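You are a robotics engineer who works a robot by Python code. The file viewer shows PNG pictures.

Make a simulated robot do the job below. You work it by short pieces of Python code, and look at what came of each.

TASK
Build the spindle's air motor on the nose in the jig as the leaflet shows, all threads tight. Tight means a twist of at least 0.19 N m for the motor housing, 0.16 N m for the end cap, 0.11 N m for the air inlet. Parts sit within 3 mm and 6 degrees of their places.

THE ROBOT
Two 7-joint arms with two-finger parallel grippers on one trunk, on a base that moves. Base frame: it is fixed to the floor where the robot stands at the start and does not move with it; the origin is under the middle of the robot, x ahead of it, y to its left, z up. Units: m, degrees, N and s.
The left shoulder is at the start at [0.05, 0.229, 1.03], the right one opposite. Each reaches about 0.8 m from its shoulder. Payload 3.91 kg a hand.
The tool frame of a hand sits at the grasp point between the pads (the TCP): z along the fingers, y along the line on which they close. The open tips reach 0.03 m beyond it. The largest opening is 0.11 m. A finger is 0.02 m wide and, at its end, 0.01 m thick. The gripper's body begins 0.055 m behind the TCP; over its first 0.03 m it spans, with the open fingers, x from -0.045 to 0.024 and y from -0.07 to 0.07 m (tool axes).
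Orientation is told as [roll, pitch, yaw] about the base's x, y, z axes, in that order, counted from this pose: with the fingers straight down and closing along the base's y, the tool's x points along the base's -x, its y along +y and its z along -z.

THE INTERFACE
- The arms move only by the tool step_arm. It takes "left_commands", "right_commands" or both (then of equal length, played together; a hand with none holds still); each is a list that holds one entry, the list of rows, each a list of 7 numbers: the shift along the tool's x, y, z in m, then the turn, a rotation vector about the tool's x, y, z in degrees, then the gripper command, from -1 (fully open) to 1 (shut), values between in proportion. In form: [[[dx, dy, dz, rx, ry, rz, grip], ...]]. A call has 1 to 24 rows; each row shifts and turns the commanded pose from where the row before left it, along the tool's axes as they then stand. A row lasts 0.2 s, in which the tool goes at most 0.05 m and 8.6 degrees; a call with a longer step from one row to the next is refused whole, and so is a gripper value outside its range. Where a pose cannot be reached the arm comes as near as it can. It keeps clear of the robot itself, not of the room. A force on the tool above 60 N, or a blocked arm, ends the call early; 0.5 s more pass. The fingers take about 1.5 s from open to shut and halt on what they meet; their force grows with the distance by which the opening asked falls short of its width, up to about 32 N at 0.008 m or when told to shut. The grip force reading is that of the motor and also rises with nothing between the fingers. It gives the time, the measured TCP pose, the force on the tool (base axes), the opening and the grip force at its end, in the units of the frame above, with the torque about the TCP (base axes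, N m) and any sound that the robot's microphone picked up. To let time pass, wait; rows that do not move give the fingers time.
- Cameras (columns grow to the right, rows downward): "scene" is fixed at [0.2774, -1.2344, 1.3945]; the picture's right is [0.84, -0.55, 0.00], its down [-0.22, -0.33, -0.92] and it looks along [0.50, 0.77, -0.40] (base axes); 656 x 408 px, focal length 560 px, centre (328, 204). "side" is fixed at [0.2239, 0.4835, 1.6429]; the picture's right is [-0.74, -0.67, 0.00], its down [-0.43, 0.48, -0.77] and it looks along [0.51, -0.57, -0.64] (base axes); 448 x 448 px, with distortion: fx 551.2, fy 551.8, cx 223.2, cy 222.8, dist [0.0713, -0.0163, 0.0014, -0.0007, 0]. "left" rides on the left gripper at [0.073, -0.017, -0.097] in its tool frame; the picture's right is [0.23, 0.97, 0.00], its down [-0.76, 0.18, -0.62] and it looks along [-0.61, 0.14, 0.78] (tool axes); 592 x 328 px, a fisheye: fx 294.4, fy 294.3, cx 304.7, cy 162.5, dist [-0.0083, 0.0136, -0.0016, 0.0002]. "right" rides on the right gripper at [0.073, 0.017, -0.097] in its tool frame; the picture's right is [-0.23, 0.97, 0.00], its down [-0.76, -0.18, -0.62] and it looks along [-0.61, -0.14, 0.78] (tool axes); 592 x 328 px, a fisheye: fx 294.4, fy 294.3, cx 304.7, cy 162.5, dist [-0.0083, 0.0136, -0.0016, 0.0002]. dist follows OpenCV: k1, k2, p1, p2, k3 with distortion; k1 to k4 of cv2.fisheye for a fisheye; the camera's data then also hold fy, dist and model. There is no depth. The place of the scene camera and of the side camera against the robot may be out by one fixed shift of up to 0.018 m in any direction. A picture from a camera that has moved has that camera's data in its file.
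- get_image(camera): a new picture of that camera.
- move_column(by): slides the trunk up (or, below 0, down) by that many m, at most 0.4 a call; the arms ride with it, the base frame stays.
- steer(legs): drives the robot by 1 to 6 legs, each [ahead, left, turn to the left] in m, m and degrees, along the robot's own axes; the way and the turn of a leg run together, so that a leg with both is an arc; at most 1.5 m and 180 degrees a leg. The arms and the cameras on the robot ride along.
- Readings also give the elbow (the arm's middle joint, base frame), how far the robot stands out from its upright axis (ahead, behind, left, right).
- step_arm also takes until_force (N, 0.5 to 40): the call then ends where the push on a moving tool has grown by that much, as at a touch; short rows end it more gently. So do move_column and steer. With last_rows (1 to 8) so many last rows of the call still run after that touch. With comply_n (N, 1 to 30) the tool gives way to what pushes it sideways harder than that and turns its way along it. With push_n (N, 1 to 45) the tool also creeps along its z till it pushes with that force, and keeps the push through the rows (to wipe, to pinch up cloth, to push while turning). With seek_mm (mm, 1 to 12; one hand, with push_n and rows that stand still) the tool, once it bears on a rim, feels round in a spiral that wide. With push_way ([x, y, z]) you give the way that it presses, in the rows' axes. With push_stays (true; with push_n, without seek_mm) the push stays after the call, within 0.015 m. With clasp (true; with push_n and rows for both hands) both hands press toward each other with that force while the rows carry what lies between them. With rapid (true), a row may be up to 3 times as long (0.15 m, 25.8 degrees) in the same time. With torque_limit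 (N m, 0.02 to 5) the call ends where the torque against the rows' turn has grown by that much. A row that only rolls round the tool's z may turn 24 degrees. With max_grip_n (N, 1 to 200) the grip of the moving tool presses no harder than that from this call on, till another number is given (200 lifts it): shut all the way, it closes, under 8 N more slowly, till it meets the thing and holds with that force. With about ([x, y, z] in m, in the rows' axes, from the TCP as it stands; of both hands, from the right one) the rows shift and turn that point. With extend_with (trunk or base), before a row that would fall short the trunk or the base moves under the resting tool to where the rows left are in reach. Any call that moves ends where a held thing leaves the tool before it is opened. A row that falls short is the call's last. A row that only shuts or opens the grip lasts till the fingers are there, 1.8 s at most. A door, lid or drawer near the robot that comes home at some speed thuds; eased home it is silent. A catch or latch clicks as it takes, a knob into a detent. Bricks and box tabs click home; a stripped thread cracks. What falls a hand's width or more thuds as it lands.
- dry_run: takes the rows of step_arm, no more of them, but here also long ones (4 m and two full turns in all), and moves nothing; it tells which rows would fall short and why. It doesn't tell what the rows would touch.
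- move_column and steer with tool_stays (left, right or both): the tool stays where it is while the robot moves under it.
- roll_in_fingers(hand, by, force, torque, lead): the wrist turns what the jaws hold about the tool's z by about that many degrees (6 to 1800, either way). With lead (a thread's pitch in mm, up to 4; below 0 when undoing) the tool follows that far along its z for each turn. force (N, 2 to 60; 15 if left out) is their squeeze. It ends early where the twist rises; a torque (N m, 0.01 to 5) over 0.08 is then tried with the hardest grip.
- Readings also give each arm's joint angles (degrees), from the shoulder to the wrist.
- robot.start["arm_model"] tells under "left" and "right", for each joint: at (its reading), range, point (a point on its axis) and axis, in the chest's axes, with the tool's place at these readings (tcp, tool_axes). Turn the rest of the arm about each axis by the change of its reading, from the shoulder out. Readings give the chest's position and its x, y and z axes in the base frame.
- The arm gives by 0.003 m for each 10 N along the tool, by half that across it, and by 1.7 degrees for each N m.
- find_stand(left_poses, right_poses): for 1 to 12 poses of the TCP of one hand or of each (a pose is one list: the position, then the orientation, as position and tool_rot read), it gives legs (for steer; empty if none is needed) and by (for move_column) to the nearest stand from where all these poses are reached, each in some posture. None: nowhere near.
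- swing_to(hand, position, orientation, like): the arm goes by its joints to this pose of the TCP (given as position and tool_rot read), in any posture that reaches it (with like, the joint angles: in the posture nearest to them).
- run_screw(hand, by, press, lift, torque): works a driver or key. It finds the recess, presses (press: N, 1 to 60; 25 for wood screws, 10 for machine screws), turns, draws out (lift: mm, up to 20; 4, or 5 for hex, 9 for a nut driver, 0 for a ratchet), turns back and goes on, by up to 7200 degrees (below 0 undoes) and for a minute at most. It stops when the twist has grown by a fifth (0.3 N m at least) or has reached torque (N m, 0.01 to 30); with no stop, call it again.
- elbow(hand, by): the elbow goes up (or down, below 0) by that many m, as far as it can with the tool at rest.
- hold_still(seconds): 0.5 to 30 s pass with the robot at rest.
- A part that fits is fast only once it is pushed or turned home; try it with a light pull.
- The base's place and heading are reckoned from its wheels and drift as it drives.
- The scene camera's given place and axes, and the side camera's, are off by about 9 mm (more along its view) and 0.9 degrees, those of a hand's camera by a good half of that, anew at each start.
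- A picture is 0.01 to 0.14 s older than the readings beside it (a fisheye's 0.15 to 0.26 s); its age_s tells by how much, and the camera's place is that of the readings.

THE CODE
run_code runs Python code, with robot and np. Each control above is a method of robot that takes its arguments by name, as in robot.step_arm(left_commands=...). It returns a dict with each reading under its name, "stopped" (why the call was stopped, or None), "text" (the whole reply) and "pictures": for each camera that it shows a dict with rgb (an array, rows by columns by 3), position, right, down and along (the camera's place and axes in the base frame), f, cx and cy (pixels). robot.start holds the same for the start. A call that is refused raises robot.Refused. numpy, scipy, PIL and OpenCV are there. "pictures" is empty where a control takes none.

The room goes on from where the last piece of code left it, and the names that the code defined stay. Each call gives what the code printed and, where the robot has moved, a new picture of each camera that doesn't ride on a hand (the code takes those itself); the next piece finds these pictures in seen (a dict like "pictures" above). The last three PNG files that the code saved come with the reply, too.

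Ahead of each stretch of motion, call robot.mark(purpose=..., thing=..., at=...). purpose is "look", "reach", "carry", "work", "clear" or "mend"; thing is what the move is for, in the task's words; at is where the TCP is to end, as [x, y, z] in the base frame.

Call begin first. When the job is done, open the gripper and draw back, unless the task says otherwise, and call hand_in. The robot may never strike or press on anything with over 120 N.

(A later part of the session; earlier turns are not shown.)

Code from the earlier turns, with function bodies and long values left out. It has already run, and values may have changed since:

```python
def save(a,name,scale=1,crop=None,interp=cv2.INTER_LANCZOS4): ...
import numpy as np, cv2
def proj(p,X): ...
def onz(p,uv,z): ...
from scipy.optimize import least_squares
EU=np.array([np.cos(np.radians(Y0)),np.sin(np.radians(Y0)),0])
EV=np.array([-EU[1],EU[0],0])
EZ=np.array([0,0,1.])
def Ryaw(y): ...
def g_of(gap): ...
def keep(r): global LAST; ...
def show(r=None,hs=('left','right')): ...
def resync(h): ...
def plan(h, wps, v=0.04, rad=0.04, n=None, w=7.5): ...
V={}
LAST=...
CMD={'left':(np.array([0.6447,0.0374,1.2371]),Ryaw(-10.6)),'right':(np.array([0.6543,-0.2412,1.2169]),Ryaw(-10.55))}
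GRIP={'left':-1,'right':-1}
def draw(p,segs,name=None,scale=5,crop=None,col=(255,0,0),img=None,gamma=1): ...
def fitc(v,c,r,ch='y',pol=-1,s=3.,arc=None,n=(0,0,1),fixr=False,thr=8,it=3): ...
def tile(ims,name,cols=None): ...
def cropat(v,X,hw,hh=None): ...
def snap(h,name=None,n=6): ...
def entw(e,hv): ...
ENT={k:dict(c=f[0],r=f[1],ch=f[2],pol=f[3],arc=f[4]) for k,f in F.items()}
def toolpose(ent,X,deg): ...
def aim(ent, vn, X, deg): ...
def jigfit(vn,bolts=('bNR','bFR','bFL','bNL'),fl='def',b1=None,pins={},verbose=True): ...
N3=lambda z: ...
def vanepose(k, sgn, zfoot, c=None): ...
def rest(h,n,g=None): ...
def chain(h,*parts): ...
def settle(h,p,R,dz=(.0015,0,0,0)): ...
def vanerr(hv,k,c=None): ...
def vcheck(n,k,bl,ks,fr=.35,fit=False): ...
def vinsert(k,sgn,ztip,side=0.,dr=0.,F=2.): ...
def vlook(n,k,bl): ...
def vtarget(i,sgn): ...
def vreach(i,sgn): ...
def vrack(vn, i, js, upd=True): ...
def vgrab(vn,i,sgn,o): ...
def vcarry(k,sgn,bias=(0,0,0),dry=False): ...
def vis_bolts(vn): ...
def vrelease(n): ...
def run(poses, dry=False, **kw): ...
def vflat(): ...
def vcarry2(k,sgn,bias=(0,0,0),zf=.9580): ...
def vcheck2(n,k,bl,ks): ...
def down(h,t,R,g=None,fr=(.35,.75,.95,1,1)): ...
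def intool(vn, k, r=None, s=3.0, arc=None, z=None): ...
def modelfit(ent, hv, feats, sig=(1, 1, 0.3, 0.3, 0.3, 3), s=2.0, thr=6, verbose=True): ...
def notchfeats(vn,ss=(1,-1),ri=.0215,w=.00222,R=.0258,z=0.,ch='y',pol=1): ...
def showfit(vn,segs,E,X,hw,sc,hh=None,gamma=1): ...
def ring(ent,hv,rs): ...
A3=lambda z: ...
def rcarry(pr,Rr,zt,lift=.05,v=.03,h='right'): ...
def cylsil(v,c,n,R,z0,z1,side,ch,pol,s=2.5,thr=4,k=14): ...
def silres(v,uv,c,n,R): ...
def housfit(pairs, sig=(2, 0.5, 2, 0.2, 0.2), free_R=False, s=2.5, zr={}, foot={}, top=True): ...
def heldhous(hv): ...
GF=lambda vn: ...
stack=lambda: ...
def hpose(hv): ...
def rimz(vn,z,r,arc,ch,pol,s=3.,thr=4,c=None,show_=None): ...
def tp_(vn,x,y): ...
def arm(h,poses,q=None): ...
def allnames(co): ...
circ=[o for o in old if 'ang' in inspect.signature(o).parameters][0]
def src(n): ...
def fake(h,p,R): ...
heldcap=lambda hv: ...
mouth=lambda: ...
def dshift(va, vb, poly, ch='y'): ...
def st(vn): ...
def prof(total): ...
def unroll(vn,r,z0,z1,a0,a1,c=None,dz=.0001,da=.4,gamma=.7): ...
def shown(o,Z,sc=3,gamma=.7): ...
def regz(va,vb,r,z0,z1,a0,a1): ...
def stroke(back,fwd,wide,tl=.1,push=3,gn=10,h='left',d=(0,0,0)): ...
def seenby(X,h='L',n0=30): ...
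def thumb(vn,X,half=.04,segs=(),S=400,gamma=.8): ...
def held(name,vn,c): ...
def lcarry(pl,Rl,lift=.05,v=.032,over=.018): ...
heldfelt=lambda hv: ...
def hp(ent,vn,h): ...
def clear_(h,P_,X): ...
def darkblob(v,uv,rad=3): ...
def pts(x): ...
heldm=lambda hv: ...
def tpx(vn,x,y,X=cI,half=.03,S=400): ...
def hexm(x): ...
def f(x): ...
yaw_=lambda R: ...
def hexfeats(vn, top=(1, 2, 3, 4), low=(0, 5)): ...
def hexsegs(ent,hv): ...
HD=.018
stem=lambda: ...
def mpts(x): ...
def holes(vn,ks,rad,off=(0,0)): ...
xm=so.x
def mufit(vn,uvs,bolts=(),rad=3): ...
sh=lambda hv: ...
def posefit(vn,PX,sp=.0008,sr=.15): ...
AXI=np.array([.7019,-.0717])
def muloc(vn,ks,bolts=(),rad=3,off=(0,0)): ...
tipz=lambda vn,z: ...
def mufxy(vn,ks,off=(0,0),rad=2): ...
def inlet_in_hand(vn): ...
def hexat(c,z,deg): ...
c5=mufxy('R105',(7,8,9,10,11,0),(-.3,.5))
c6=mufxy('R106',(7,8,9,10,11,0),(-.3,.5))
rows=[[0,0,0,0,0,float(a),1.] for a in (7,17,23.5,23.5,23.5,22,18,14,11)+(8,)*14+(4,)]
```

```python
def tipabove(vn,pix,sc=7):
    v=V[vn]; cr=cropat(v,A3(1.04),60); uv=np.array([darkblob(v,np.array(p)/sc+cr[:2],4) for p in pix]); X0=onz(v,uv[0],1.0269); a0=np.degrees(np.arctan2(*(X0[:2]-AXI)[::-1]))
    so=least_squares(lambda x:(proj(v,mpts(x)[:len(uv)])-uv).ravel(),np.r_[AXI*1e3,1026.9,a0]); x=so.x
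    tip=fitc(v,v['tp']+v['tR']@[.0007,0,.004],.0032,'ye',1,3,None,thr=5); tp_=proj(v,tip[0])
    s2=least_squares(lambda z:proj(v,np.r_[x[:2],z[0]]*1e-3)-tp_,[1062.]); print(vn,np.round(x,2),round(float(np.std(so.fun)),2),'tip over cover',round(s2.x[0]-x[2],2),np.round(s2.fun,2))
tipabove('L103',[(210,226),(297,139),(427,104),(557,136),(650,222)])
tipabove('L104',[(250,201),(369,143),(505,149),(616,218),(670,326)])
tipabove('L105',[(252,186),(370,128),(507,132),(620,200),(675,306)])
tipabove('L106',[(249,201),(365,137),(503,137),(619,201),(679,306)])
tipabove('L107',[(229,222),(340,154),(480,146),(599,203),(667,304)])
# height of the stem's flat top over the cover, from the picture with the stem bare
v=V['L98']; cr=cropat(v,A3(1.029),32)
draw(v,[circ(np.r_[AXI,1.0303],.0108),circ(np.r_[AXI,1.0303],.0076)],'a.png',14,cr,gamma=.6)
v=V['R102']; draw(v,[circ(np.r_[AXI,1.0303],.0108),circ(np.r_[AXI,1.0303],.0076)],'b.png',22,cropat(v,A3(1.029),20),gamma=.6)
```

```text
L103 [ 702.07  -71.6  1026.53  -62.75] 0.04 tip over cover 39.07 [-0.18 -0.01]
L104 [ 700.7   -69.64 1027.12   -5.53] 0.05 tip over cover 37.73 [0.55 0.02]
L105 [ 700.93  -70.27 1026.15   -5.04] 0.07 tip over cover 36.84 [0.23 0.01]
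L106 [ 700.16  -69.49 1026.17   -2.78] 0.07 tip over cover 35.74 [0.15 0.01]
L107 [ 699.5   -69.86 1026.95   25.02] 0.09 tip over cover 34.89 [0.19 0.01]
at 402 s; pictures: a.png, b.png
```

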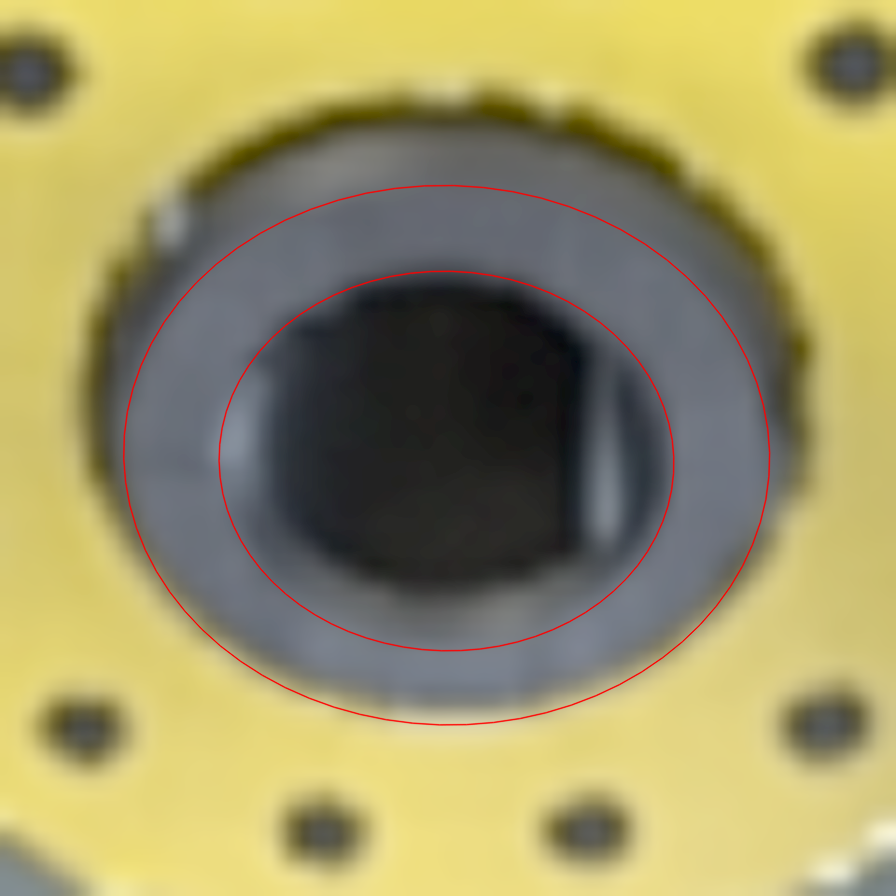

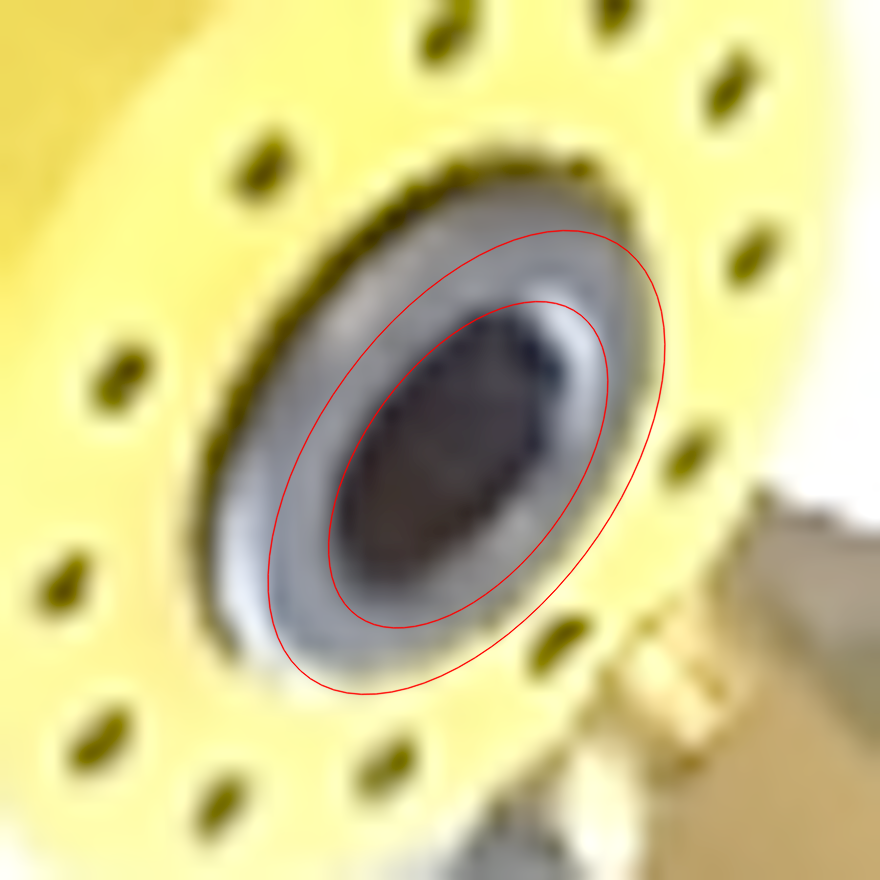

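```python
r=stroke(300,0,.033,gn=9,d=(-.0001,-.0002,.0003)) if 0 else None
# 240 degrees back puts the pads on flats again and leaves room up to the wrist's limit
r=stroke(240,0,.033,gn=9,d=(-.0001,-.0002,.0004))
rows=[[0,0,0,0,0,float(a),1.] for a in (7,17,23.5,23.5,23.5,23.5,22,18,14,11)+(8,)*10+(4,)]; print(sum(x[5] for x in rows),len(rows))
r=keep(robot.step_arm(left_commands=[rows],push_n=2,torque_limit=.06,max_grip_n=9)); resync('left'); show(hs=['left'])
snap('left','L108'); snap('right','R108'); jigfit('R108',('bNR','bFR','bNL'),None,None,{})
tile([showfit('L108',[],[],A3(1.04),60,7,gamma=.8),showfit('R108',[],[],A3(1.04),35,12,gamma=.8)],'a.png')
```

```text
t 407.0 stopped: None {"left joints allow a turn about the tool's z of": [290.0, -90.0]}
  left [ 0.7009 -0.0717  1.0667] [0.1, -0.1, 24.9] err mm [0. 0. 0.] deg [0. 0. 0.] F [2.8, -2.2, 0.3] T [0.01, -0.07, 0.01] gap 0.0216 8.8 q [ 122   19 -104   99  119  -84  110] {}
267.0 21
t 411.9 stopped: stopped in row 21 (left hand): the torque grew by the amount asked; the commanded pose is now the measured one {"left joints allow a turn about the tool's z of": [30.0, -350.0], 'stopped in row 21 (left hand)': 'the torque grew by the amount asked; the commanded pose is now the measured one'}
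  left [ 0.7001 -0.0705  1.0657] [0.0, 0.0, 123.5] err mm [0. 0. 0.] deg [0. 0. 0.] F [0.3, -1.0, 0.1] T [-0.02, -0.01, -0.09] gap 0.0214 8.7 q [  96   19  -73   99   98 -108 -143] {}
resid {}
  view R108 [ 0.99 -0.17  0.08] [-0.05 -0.19 -0.08] vs cmd [-0.62 -1.47  0.57] [ 0.32 -0.24 -0.36]
at 412 s; pictures: scene, side, a.png
```

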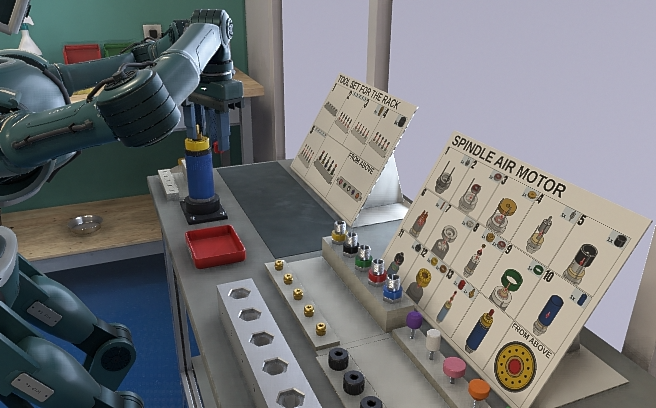

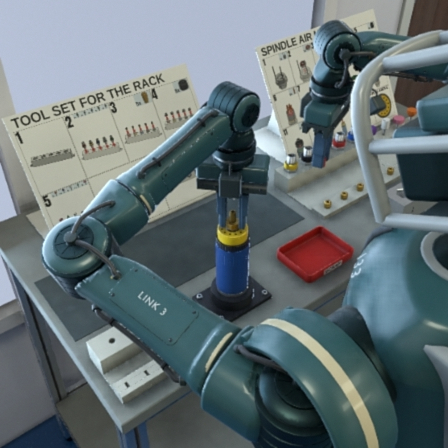

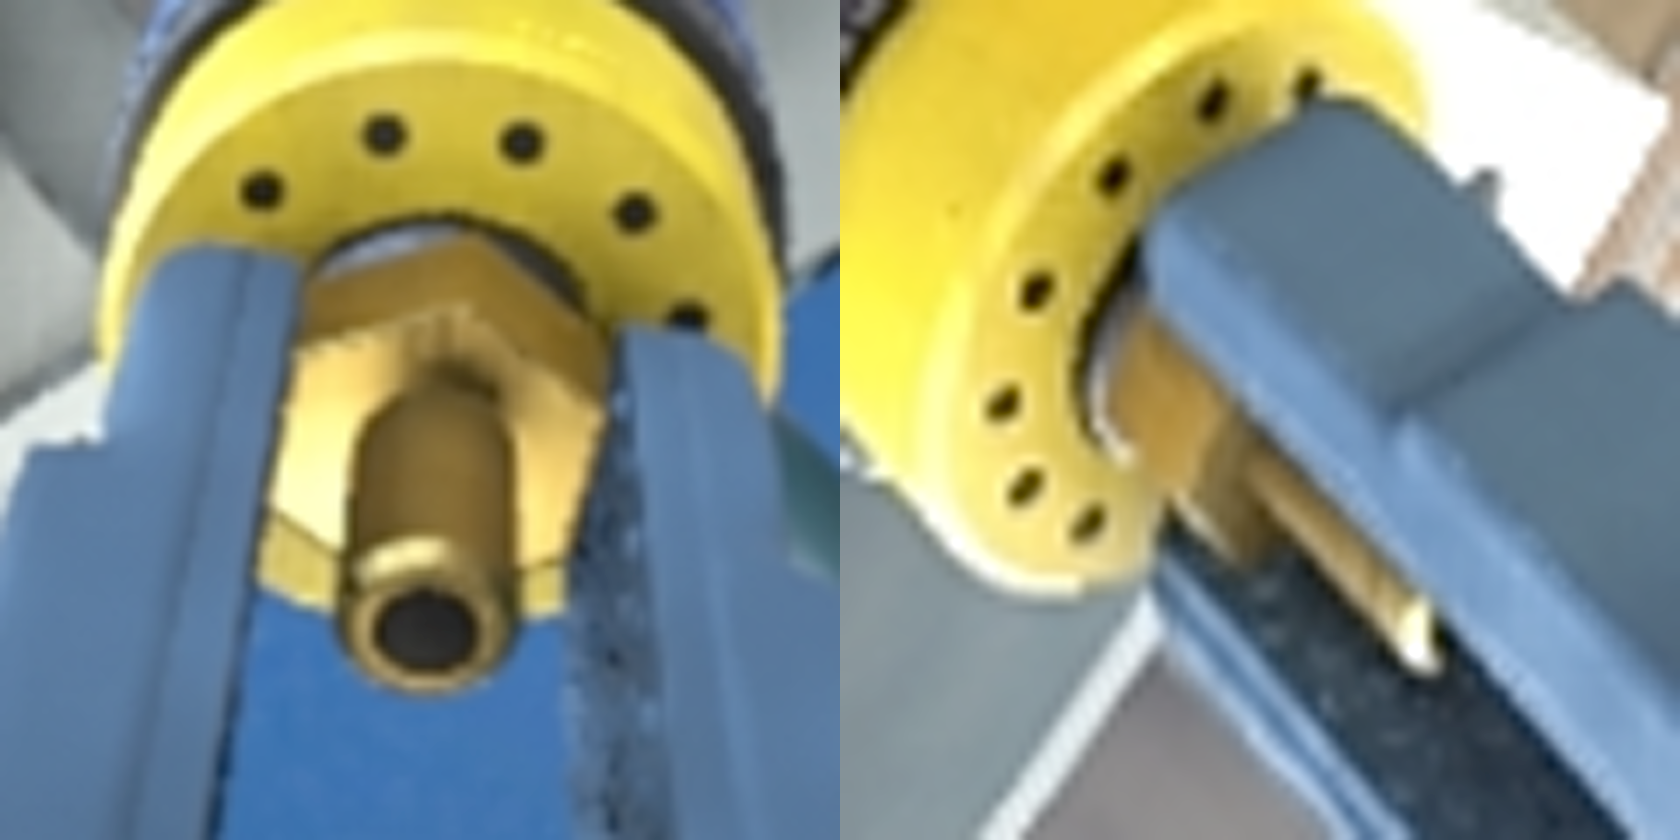

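```python
rows=[[0,0,0,0,0,0,1.]]+[[0,0,0,0,0,1.25,1.]]*4+[[0,0,0,0,0,0,1.]]*2
r=keep(robot.step_arm(left_commands=[rows],torque_limit=.28,max_grip_n=30)); resync('left'); show(hs=['left']); print(r['text'][:330])
```

```text
t 413.7 stopped: None {"left joints allow a turn about the tool's z of": [20.0, -360.0]}
  left [ 0.7003 -0.0705  1.0657] [0.1, 0.1, 119.2] err mm [0. 0. 0.] deg [0. 0. 0.] F [-2.4, 0.8, 0.7] T [0.01, 0.04, 0.11] gap 0.021 30.8 q [ 100   20  -79   99  102 -103 -148] {'left_mean force': [-2.33, 1.09, 0.6]}
time_s: 413.7
left_position: [0.7003, -0.0705, 1.0657]
left_tool_rot: [0.1, 0.1, 119.2]
left_ft_force: [-2.4, 0.8, 0.7]
left_mean force: [-2.33, 1.09, 0.6]
left_ft_torque: [0.01, 0.04, 0.11]
left_finger_gap: 0.021
left_gripper_force: 30.8
left_joint angles: [100.2, 19.7, -78.7, 99.0, 102.2, -102.8, -148.5]
left_elbow: [0.6953, 0
at 414 s; pictures: scene, side
```

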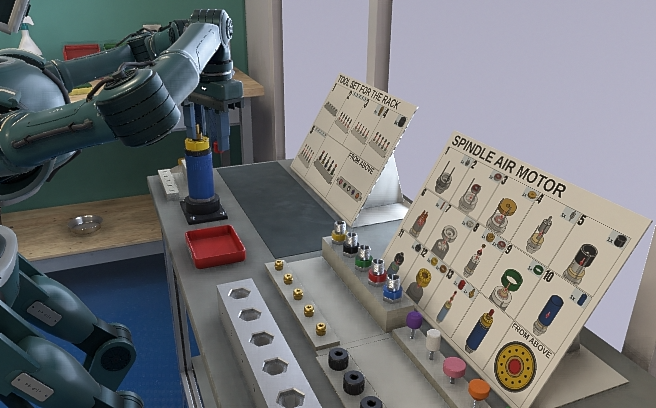

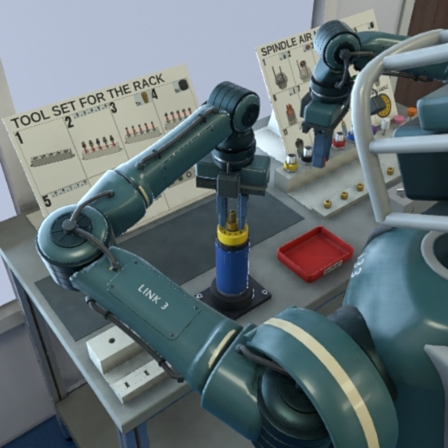

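```python
rows=[[0,0,0,0,0,1.,1.]]*4+[[0,0,0,0,0,0,1.]]*2
r=keep(robot.step_arm(left_commands=[rows],torque_limit=.13,max_grip_n=30)); resync('left'); show(hs=['left'])
g=robot.get_image(camera='left'); print([k for k in g.keys()])
```

```text
t 415.1 stopped: None {"left joints allow a turn about the tool's z of": [20.0, -360.0]}
  left [ 0.7002 -0.0705  1.0657] [0.0, 0.1, 115.1] err mm [0. 0. 0.] deg [0. 0. 0.] F [0.6, 0.6, 0.3] T [0.0, -0.02, 0.01] gap 0.021 30.9 q [ 101   20  -79   99  103 -102 -153] {'left_mean force': [-0.9, 0.35, 0.3]}
['stopped', 'text', 'taken', 'pictures']
at 415 s; pictures: scene, side
```

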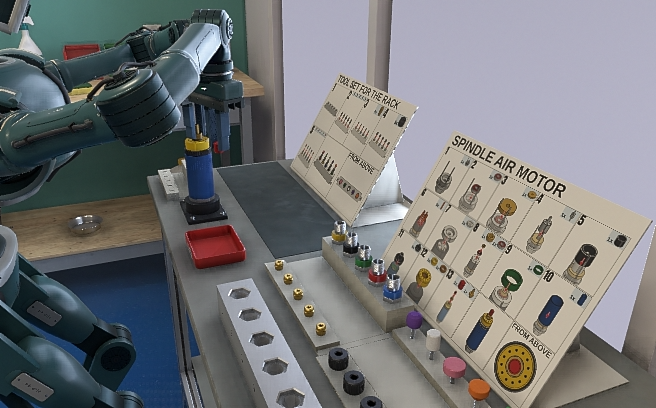

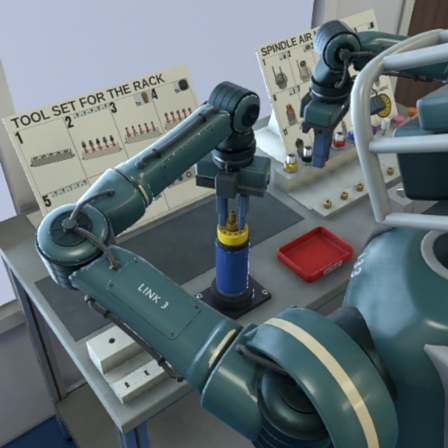

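```python
print([l for l in LAST['text'].split('\n') if 'heard' in l])
snap('left','L109')
go_=float(g_of(.033))
rows=[[0,0,0,0,0,0,go_]]+[[0,0,0,0,0,float(a),go_] for a in prof(-180)]
r=keep(robot.step_arm(left_commands=[rows],max_grip_n=200)); resync('left'); show(hs=['left'])
snap('left','L110')
r=keep(robot.roll_in_fingers(hand='left',by=360,force=15,torque=.16,lead=1.25)); print(r['text'][-200:])
resync('left'); GRIP['left']=g_of(r['left_finger_gap']); show(hs=['left'])
snap('left','L111'); snap('right','R111'); jigfit('R111',('bNR','bFR','bNL'),None,None,{})
tile([showfit(n_,[],[],A3(1.04),60,5,gamma=.8) for n_ in('L109','L110','L111')],'a.png'); save(showfit('R111',[],[],A3(1.04),35,12,gamma=.8),'b.png')
```

```text
[]
t 417.9 stopped: None {"left joints allow a turn about the tool's z of": [200.0, -180.0]}
  left [ 0.7003 -0.0703  1.0656] [0.1, 0.0, -64.8] err mm [0. 0. 0.] deg [0. 0. 0.] F [-0.9, 0.9, 0.0] T [0.0, 0.0, 0.0] gap 0.033 0.1 q [114  20 -94  99 112 -90  24] {}
sition: [0.2984, -0.0251, 1.1266]
chest axes: [[0.983, -0.1834, 0.0], [0.1834, 0.983, 0.0], [0.0, 0.0, 1.0]]
fingers rolled: 2.0
strokes: 2
stopped: the twist at the wrist rose to the torque asked for
t 428.6 stopped: the twist at the wrist rose to the torque asked for {'fingers rolled': 2.0, 'strokes': 2}
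  left [ 0.7001 -0.0706  1.066 ] [0.2, 0.0, -74.7] err mm [0. 0. 0.] deg [0. 0. 0.] F [-0.1, 0.5, 0.2] T [-0.02, 0.0, -0.01] gap 0.034 0.1 q [112  21 -92  99 111 -92  15] {'left_mean force': [0.22, 0.05, 0.0]}
resid {}
  view R111 [ 0.97 -0.18  0.07] [-0.05 -0.18 -0.08] vs cmd [-0.59 -1.43  0.57] [ 0.31 -0.24 -0.36]
at 429 s; pictures: scene, side, a.png, b.png
```

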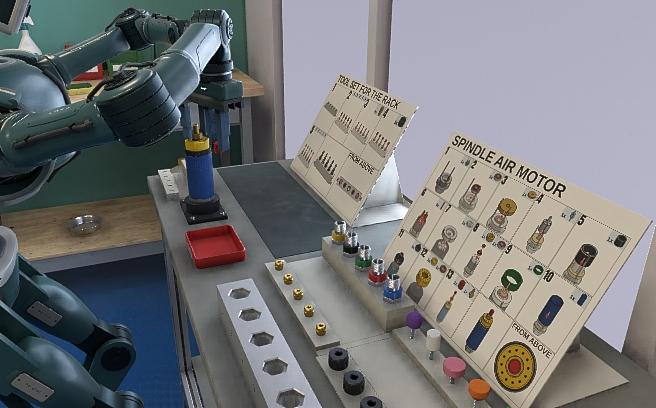

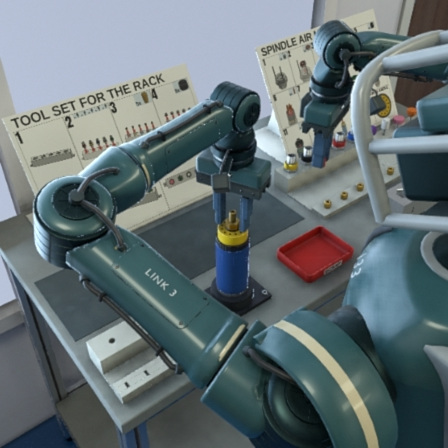

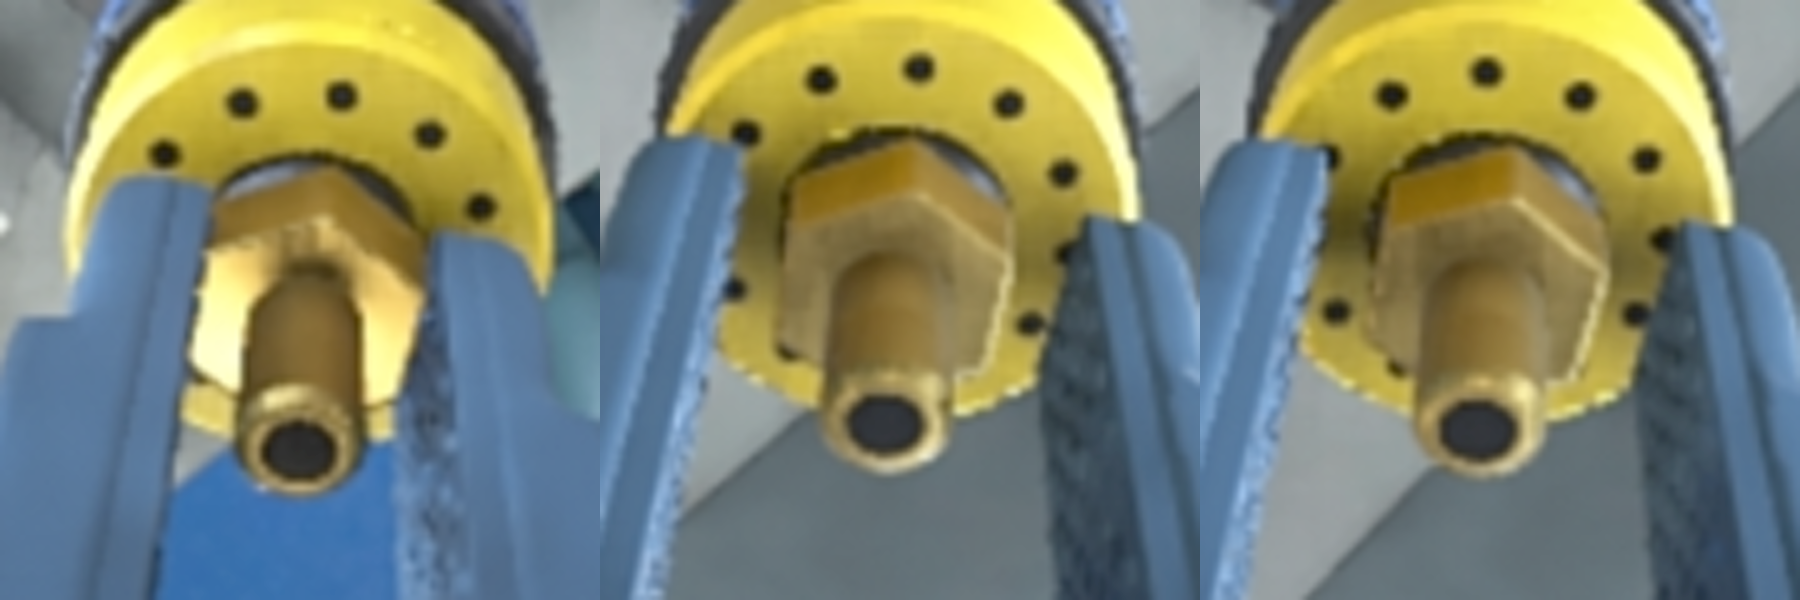

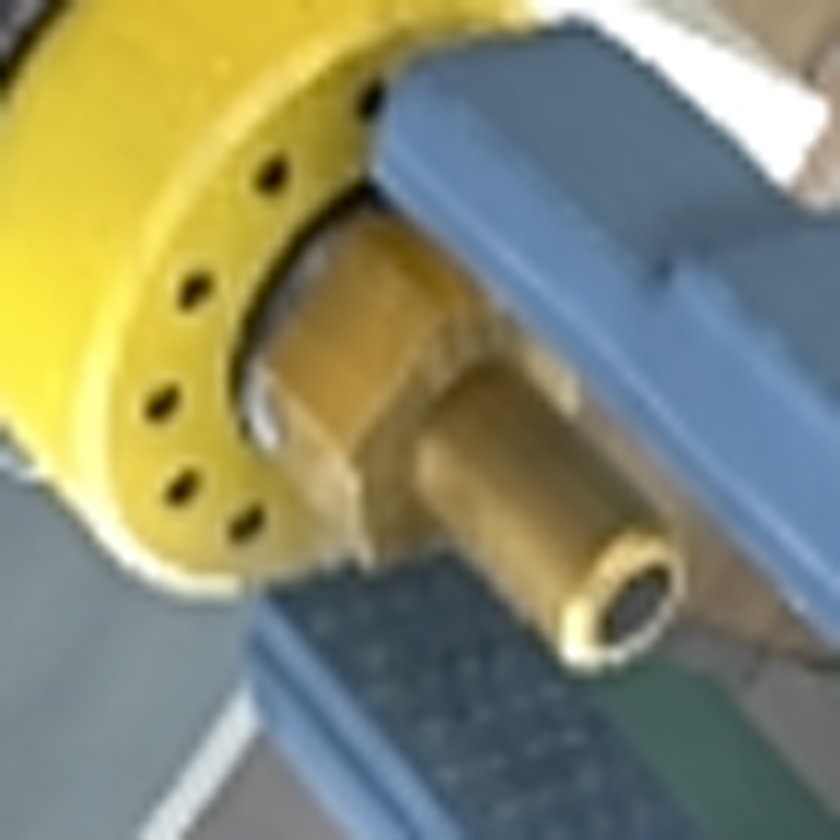

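```python
cI2=mufxy('R111',(7,8,9,10),(0,0)); zt=rimz('R111',1.0605,.0032,None,'ye',1,c=cI2,s=2.5); print(zt)
tipabove2=lambda vn,pix:None
for du,dv,z,yw in [(.015,.175,1.12,-36),(.015,.19,1.13,-36),(.0,.19,1.13,-30),(.0,.2,1.14,-36),(.0,.18,1.14,-40)]:
    f_=fake('left',N3(z)+du*EU+dv*EV,Ryaw(yw)); print(du,dv,z,yw,[proj(f_,X).round().tolist() for X in (A3(1.027),A3(1.06),A3(1.083),ENT['bFL']['c'],ENT['bNL']['c'],ENT['bNR']['c'])])
v=V['R111']; res=[]
for zt_,r_,ch,pol,arc in [(.0228,.0091,'r',-1,[(120,240)]),(.0388,.0091,'r',-1,[(-60,60)]),(.0208,.0075,'g',-1,[(-70,70)])]:
    c_,rr,uv,rms=fitc(v,v['tp']+v['tR']@[-.0009,-.0004,zt_],r_,ch,pol,3,arc,n=-v['tR'][:,2],thr=4,fixr=r_>.009); print(ch,round(rr*1e3,2),len(uv),round(rms,2),np.round(v['tR'].T@(c_-v['tp'])*1e3,2))
print(ENT['hd'])
```

```text
R111 cover [701.96 -71.73 177.23] 0.06
(np.float64(1060.67), 160)
0.015 0.175 1.12 -36 [[97.0, 115.0], [77.0, 136.0], [61.0, 154.0], [209.0, 64.0], [192.0, 16.0], [127.0, 43.0]]
0.015 0.19 1.13 -36 [[92.0, 114.0], [73.0, 134.0], [58.0, 150.0], [202.0, 64.0], [184.0, 18.0], [123.0, 45.0]]
0.0 0.19 1.13 -30 [[91.0, 109.0], [71.0, 129.0], [56.0, 145.0], [200.0, 65.0], [187.0, 17.0], [122.0, 37.0]]
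0.0 0.2 1.14 -36 [[99.0, 124.0], [81.0, 143.0], [68.0, 159.0], [201.0, 73.0], [184.0, 29.0], [125.0, 54.0]]
0.0 0.18 1.14 -40 [[118.0, 129.0], [102.0, 150.0], [89.0, 166.0], [218.0, 75.0], [198.0, 31.0], [138.0, 60.0]]
r 9.1 26 0.23 [-0.78 -0.16 22.8 ]
r 9.1 31 0.09 [-0.8  -0.47 38.8 ]
g 7.74 30 0.25 [-1.3  -0.34 20.8 ]
{'hand': 'right', 'c': array([-0.0009, -0.0004,  0.0208]), 'n': array([ 0.0026,  0.001 , -1.    ]), 'a': array([ 1.    , -0.    ,  0.0026]), 'r': None}
at 429 s; pictures: none, as the robot has not moved
```

```python
AXI=cI2.copy(); ZI=1.0607
q=CMD['left'][0].copy(); OBSL=N3(1.13)+.012*EU+.19*EV
Lo=chain('left',lambda:plan('left',[(q+[0,0,.025],None,None),(q+[.003,.025,.052],None,None),(OBSL,-36,None)],v=.03,rad=[.015,.02]))
pr,Rr=toolpose('hd',np.r_[AXI,ZI+.004+HD],180+35.); print(pr)
Rc=chain('right',lambda:rest('right',3),lambda:plan('right',[(np.r_[(CMD['right'][0]*.4+pr*.6)[:2],pr[2]+.016],Rr,None),(pr+[0,0,.009],None,None)],v=.024,rad=.04))+settle('right',pr,Rr,(.003,0,0,0))
print([np.round(R.T@(np.r_[AXI,ZI]-p)*1e3).astype(int).tolist() for p,R,g_ in Lo])
for i,b in enumerate(Rc):
    a=Lo[min(i,len(Lo)-1)]; print(round(np.linalg.norm((a[0]-b[0])[:2]),3),'r %.3f foot %.3f'%(np.linalg.norm(b[0][:2]-AXI),b[0][2]-.039),end=' | ')
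run({'left':list(Lo),'right':list(Rc)},dry=True); print([ (np.round(q_).astype(int).tolist()) for q_,_ in arm('right',Rc)][::4])
```

```text
[ 0.7011 -0.0719  1.1035]
[[-2, 1, 20], [-13, -3, 44], [-34, -14, 57], [-45, -27, 59], [-61, -50, 61], [-72, -77, 63], [-78, -107, 65], [-78, -139, 67], [-74, -164, 69], [-70, -177, 69]]
0.211 r 0.210 foot 1.061 | 0.223 r 0.210 foot 1.061 | 0.246 r 0.210 foot 1.061 | 0.25 r 0.198 foot 1.063 | 0.255 r 0.176 foot 1.066 | 0.261 r 0.155 foot 1.070 | 0.266 r 0.134 foot 1.073 | 0.271 r 0.112 foot 1.076 | 0.27 r 0.090 foot 1.078 | 0.259 r 0.069 foot 1.078 | 0.237 r 0.047 foot 1.077 | 0.216 r 0.025 foot 1.076 | 0.199 r 0.009 foot 1.074 | 0.191 r 0.001 foot 1.074 | 0.191 r 0.001 foot 1.068 | 0.191 r 0.001 foot 1.065 | 0.191 r 0.001 foot 1.065 | 0.191 r 0.001 foot 1.065 | every row is in reach
[[114, 45, -89, 105, -69, 102, -142], [114, 39, -88, 104, -68, 102, -143], [113, 25, -86, 97, -67, 101, -150], [113, 11, -86, 88, -67, 99, -146], [113, 10, -87, 87, -68, 98, -146]]
at 429 s; pictures: scene, side
```

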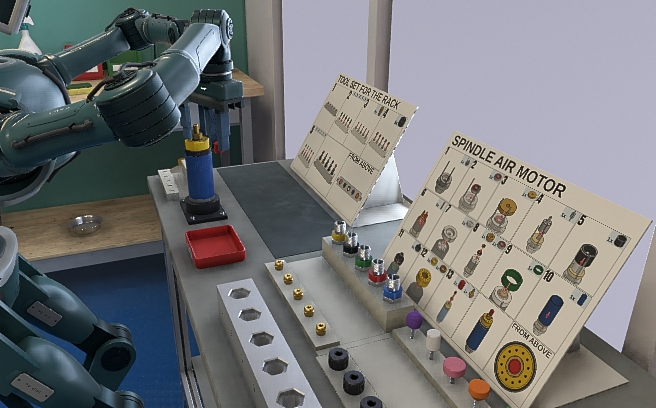

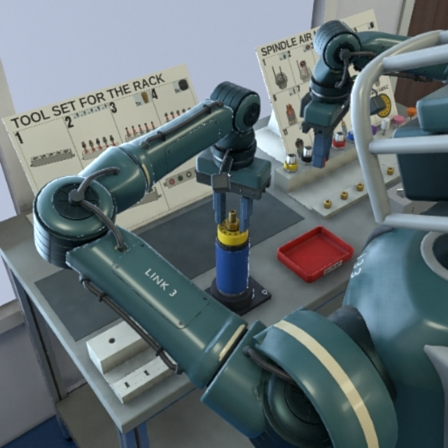

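```python
robot.mark(purpose='carry',thing='dust cap',at=[float(pr[0]),float(pr[1]),float(pr[2]-.018)])
r=run({'left':list(Lo),'right':list(Rc)}); show()
snap('left','L112'); snap('right','R112')
heldd=lambda hv:ring('hd',hv,[(-.0018,.0091),(0,.0075),(-HD,.0091)])
spig=lambda:[circ(np.r_[AXI,ZI-.0012],.0058),circ(np.r_[AXI,ZI-.0205],.0058)]
tile([draw(V['R112'],heldd('R112')+spig()+list(mpts(xm))+[ENT[b]['c'] for b in('bNR','bFR','bFL','bNL')],None,5,(215,0,395,180),gamma=.8),showfit('L112',heldd('R112')+spig()+list(mpts(xm)),[],A3(1.05),45,10,gamma=.8)],'a.png')
```

```text
t 432.3 stopped: None {"left joints allow a turn about the tool's z of": [200.0, -150.0], "right joints allow a turn about the tool's z of": [360.0, -30.0]}
  left [0.75   0.1133 1.1291] [-0.1, 0.1, -36.1] err mm [ 0.8  0.3 -0.9] deg [-0.02  0.14 -0.1 ] F [-0.4, -0.3, 0.8] T [0.0, 0.06, 0.0] gap 0.034 0.1 q [ 121   48  -94  102  114 -104   30] {'left_mean force': [-0.57, -0.26, 0.3]}
  right [ 0.7015 -0.0735  1.1047] [0.3, -0.1, 34.8] err mm [ 0.4 -1.6  1.2] deg [ 0.34 -0.07 -0.2 ] F [0.1, 0.2, 0.6] T [0.01, 0.04, 0.05] gap 0.0174 15.0 q [ 112   10  -86   88  -68   98 -145] {'right_mean force': [0.3, -0.34, 0.21]}
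at 432 s; pictures: scene, side, a.png
```

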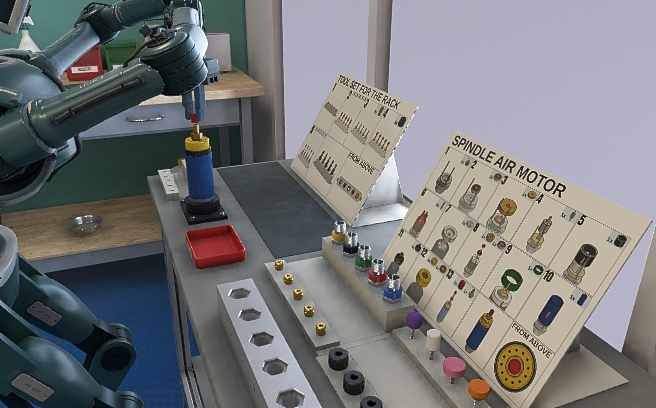

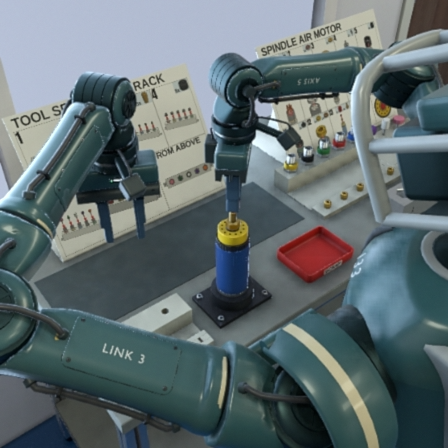

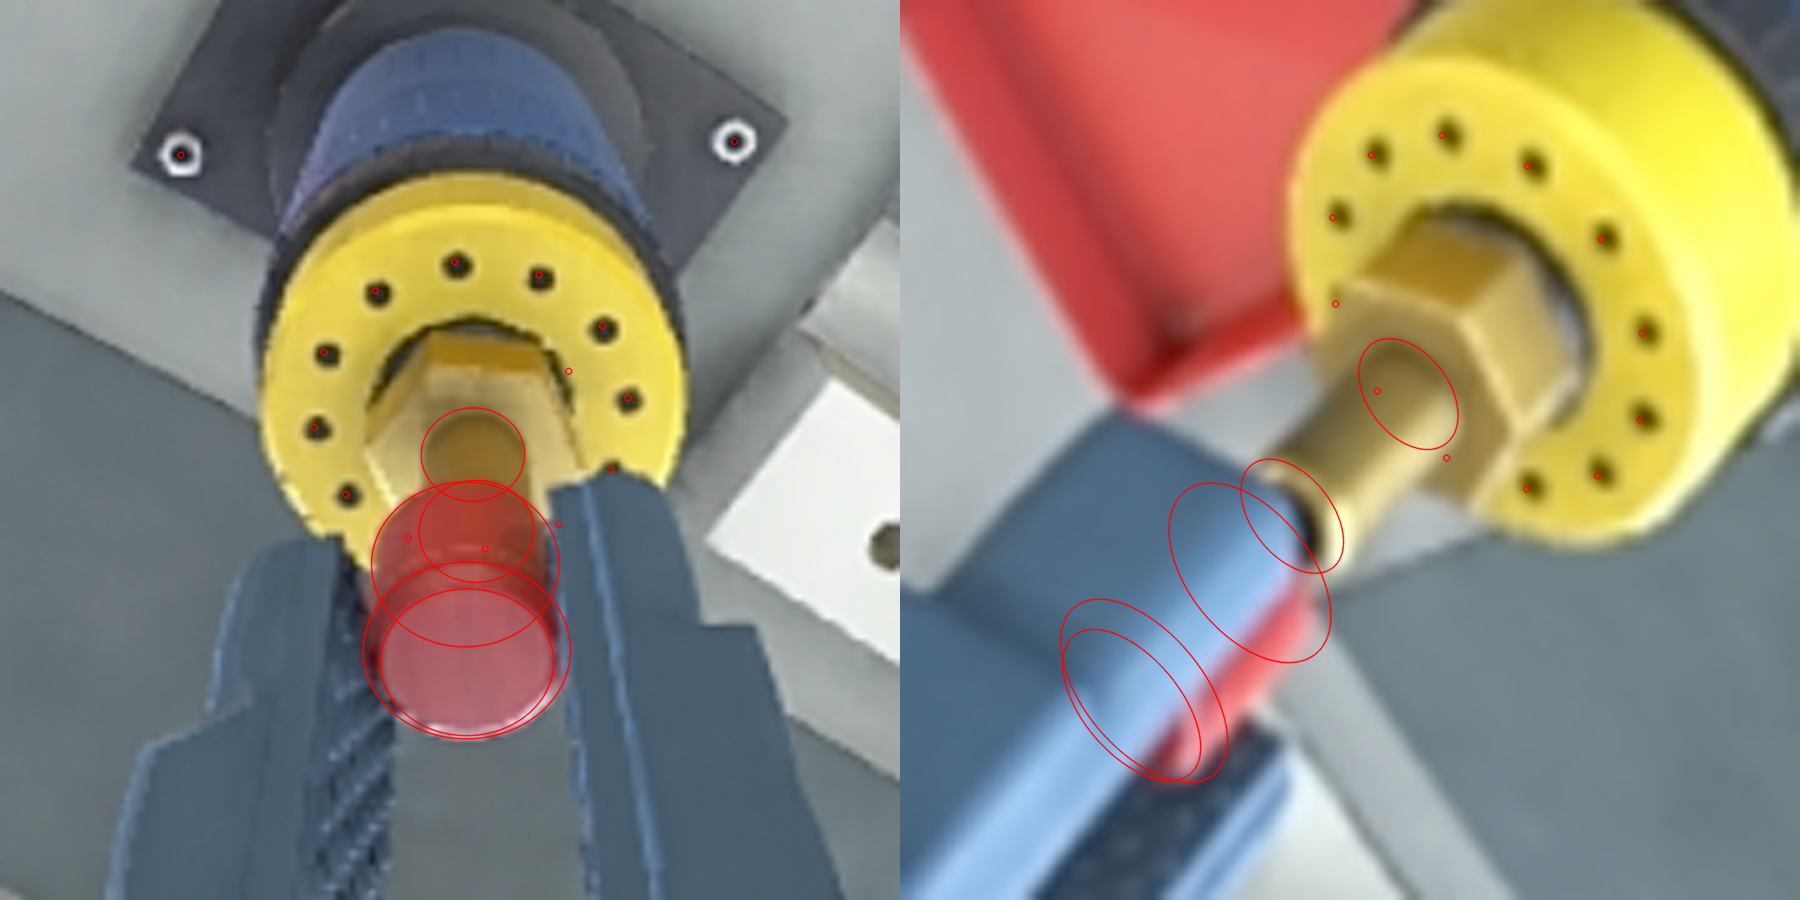

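```python
def visholes(vn,pix,sc,o):
    pr=proj(V[vn],mpts(xm)); return [int(np.linalg.norm(pr-(np.array(p)/sc+o),axis=1).argmin()) for p in pix]
kR=visholes('R112',[(348,495),(316,429),(326,354),(377,293),(457,265),(540,278),(604,329),(628,399)],5,[215,0])
crL=cropat(V['L112'],A3(1.05),45); kL=visholes('L112',[(438,215),(477,153),(548,134),(633,164),(706,238),(747,331),(745,417),(701,472),(631,487)],10,crL[:2])
muloc('R112',kR,('bFR','bNL'),3); muloc('L112',kL,('bFL','bNL','bNR'),2,(.4,0)); hp('hd','R112',HD)
c,n=entw(ENT['hd'],V['R112'])
for sd in(1,-1):
    uv=cylsil(V['L112'],c,n,.009,-.015,-.005,sd,'r',-1); print('cap sil',sd,len(uv),np.round(np.median(silres(V['L112'],uv,c,n,.009)),2) if len(uv) else '')
    for vn,z0,z1 in(('L112',-.012,-.003),('R112',-.019,-.012)):
        uv=cylsil(V[vn],np.r_[AXI,ZI],EZ,.0058,z0,z1,sd,'ye' if vn[0]=='L' else 'y',-1 if vn[0]=='L' else 1); print(vn,'spigot sil',sd,len(uv),np.round(np.median(silres(V[vn],uv,np.r_[AXI,ZI],EZ,.0058)),2) if len(uv) else '')
tile([draw(V['R112'],heldd('R112')+spig(),None,9,(260,55,360,155),gamma=.8),showfit('L112',heldd('R112')+spig(),[],A3(1.062),30,15,gamma=.8)],'a.png')
```

```text
R112 [-0.88 -0.75  1.24  0.1  -0.13  0.1 ] res px [0.13 0.05 0.01 0.04 0.03 0.1  0.16 0.04 0.24 0.26]
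L112 [-0.66  1.17  1.6  -0.05 -0.09  0.03] res px [0.18 0.02 0.12 0.12 0.09 0.11 0.1  0.12 0.05 0.28 0.06 0.38]
hd top [ 701.84  -73.59 1085.57] foot [ 701.91  -73.44 1067.57] lean [-0.2  -0.45]
cap sil 1 0 
L112 spigot sil 1 14 -0.48
R112 spigot sil 1 14 0.5
cap sil -1 14 -0.86
L112 spigot sil -1 14 -0.1
R112 spigot sil -1 14 0.2
at 432 s; pictures: a.png
```

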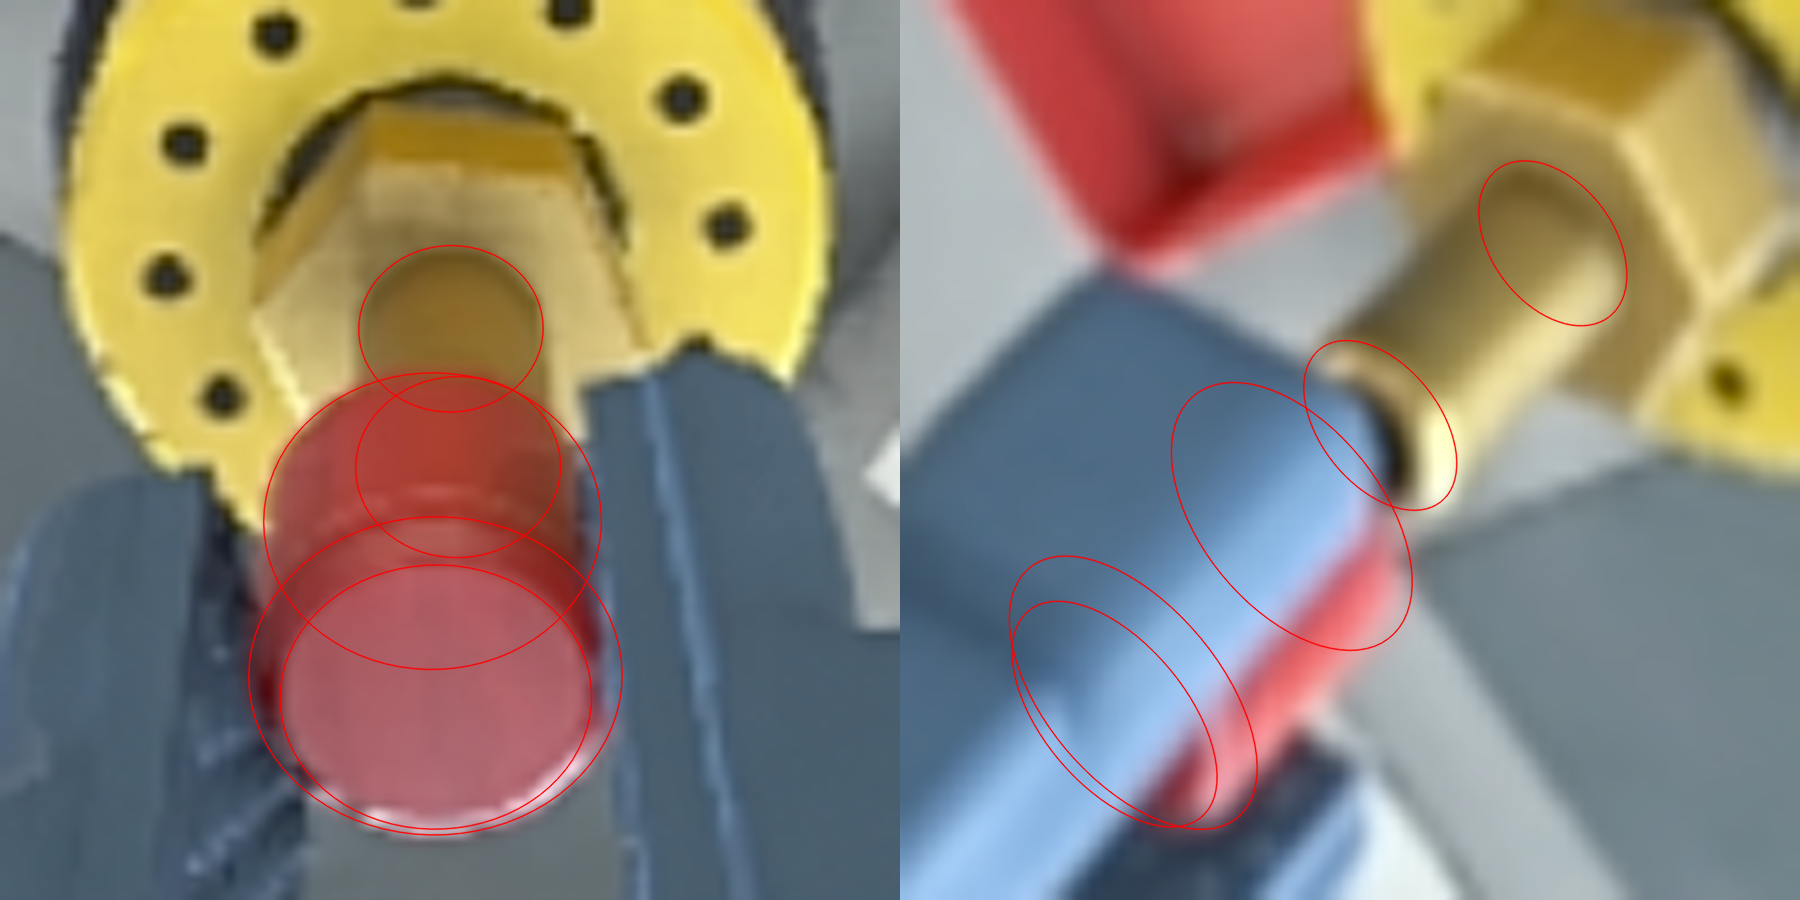

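```python
ENT['hd']['c']=np.array([-.00055,-.00038,.0206]); AXS=AXI+[.00015,0]
p1,R1=aim('hd','R112',np.r_[AXS,ZI+.003+HD],180+35.); print((p1-CMD['right'][0])*1e3)
zs=[.0015,0,-.002,-.004,-.007,-.010,-.013,-.016,-.0185,-.0205]
r=run({'right':[(p1+[0,0,z],R1,1.) for z in zs]},until_force=3.5); show(hs=['right'])
snap('left','L113'); snap('right','R113')
muloc('R113',kR[1:-1],('bFR','bNL'),3); muloc('L113',kL,('bFL','bNL','bNR'),2,(.4,0)); hp('hd','R113',HD)
tile([draw(V['R113'],heldd('R113')+spig()[1:],None,9,(260,55,360,155),gamma=.8),showfit('L113',[],[],A3(1.055),30,15,gamma=.8)],'a.png')
```

```text
[ 0.6296  2.2168 -4.0621]
t 434.9 stopped: stopped in row 10 (right hand): the force on the tool changed by as much as was asked; the commanded pose now lies on the row's line, as far along as the tool got {"right joints allow a turn about the tool's z of": [360.0, -30.0], 'stopped in row 10 (right hand)': "the force on the tool changed by as much as was asked; the commanded pose now lies on the row's line, as far along as the tool got"}
  right [ 0.7017 -0.0706  1.0843] [0.2, 0.2, 34.8] err mm [0.2 1.1 2.5] deg [ 0.09  0.12 -0.2 ] F [-0.3, -0.2, 1.6] T [0.02, -0.02, 0.01] gap 0.0174 15.3 q [ 110   10  -88   89  -70   96 -145] {}
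R113 [-0.56 -1.4   0.49 -0.05 -0.09  0.06] res px [0.09 0.08 0.08 0.04 0.13 0.06 0.17 0.2 ]
L113 [-0.84  1.12  1.31 -0.06 -0.07  0.1 ] res px [0.14 0.03 0.13 0.1  0.16 0.09 0.1  0.15 0.09 0.24 0.08 0.34]
hd top [ 701.81  -71.9  1064.37] foot [ 701.79  -71.89 1046.37] lean [ 0.04 -0.04]
at 435 s; pictures: scene, side, a.png
```

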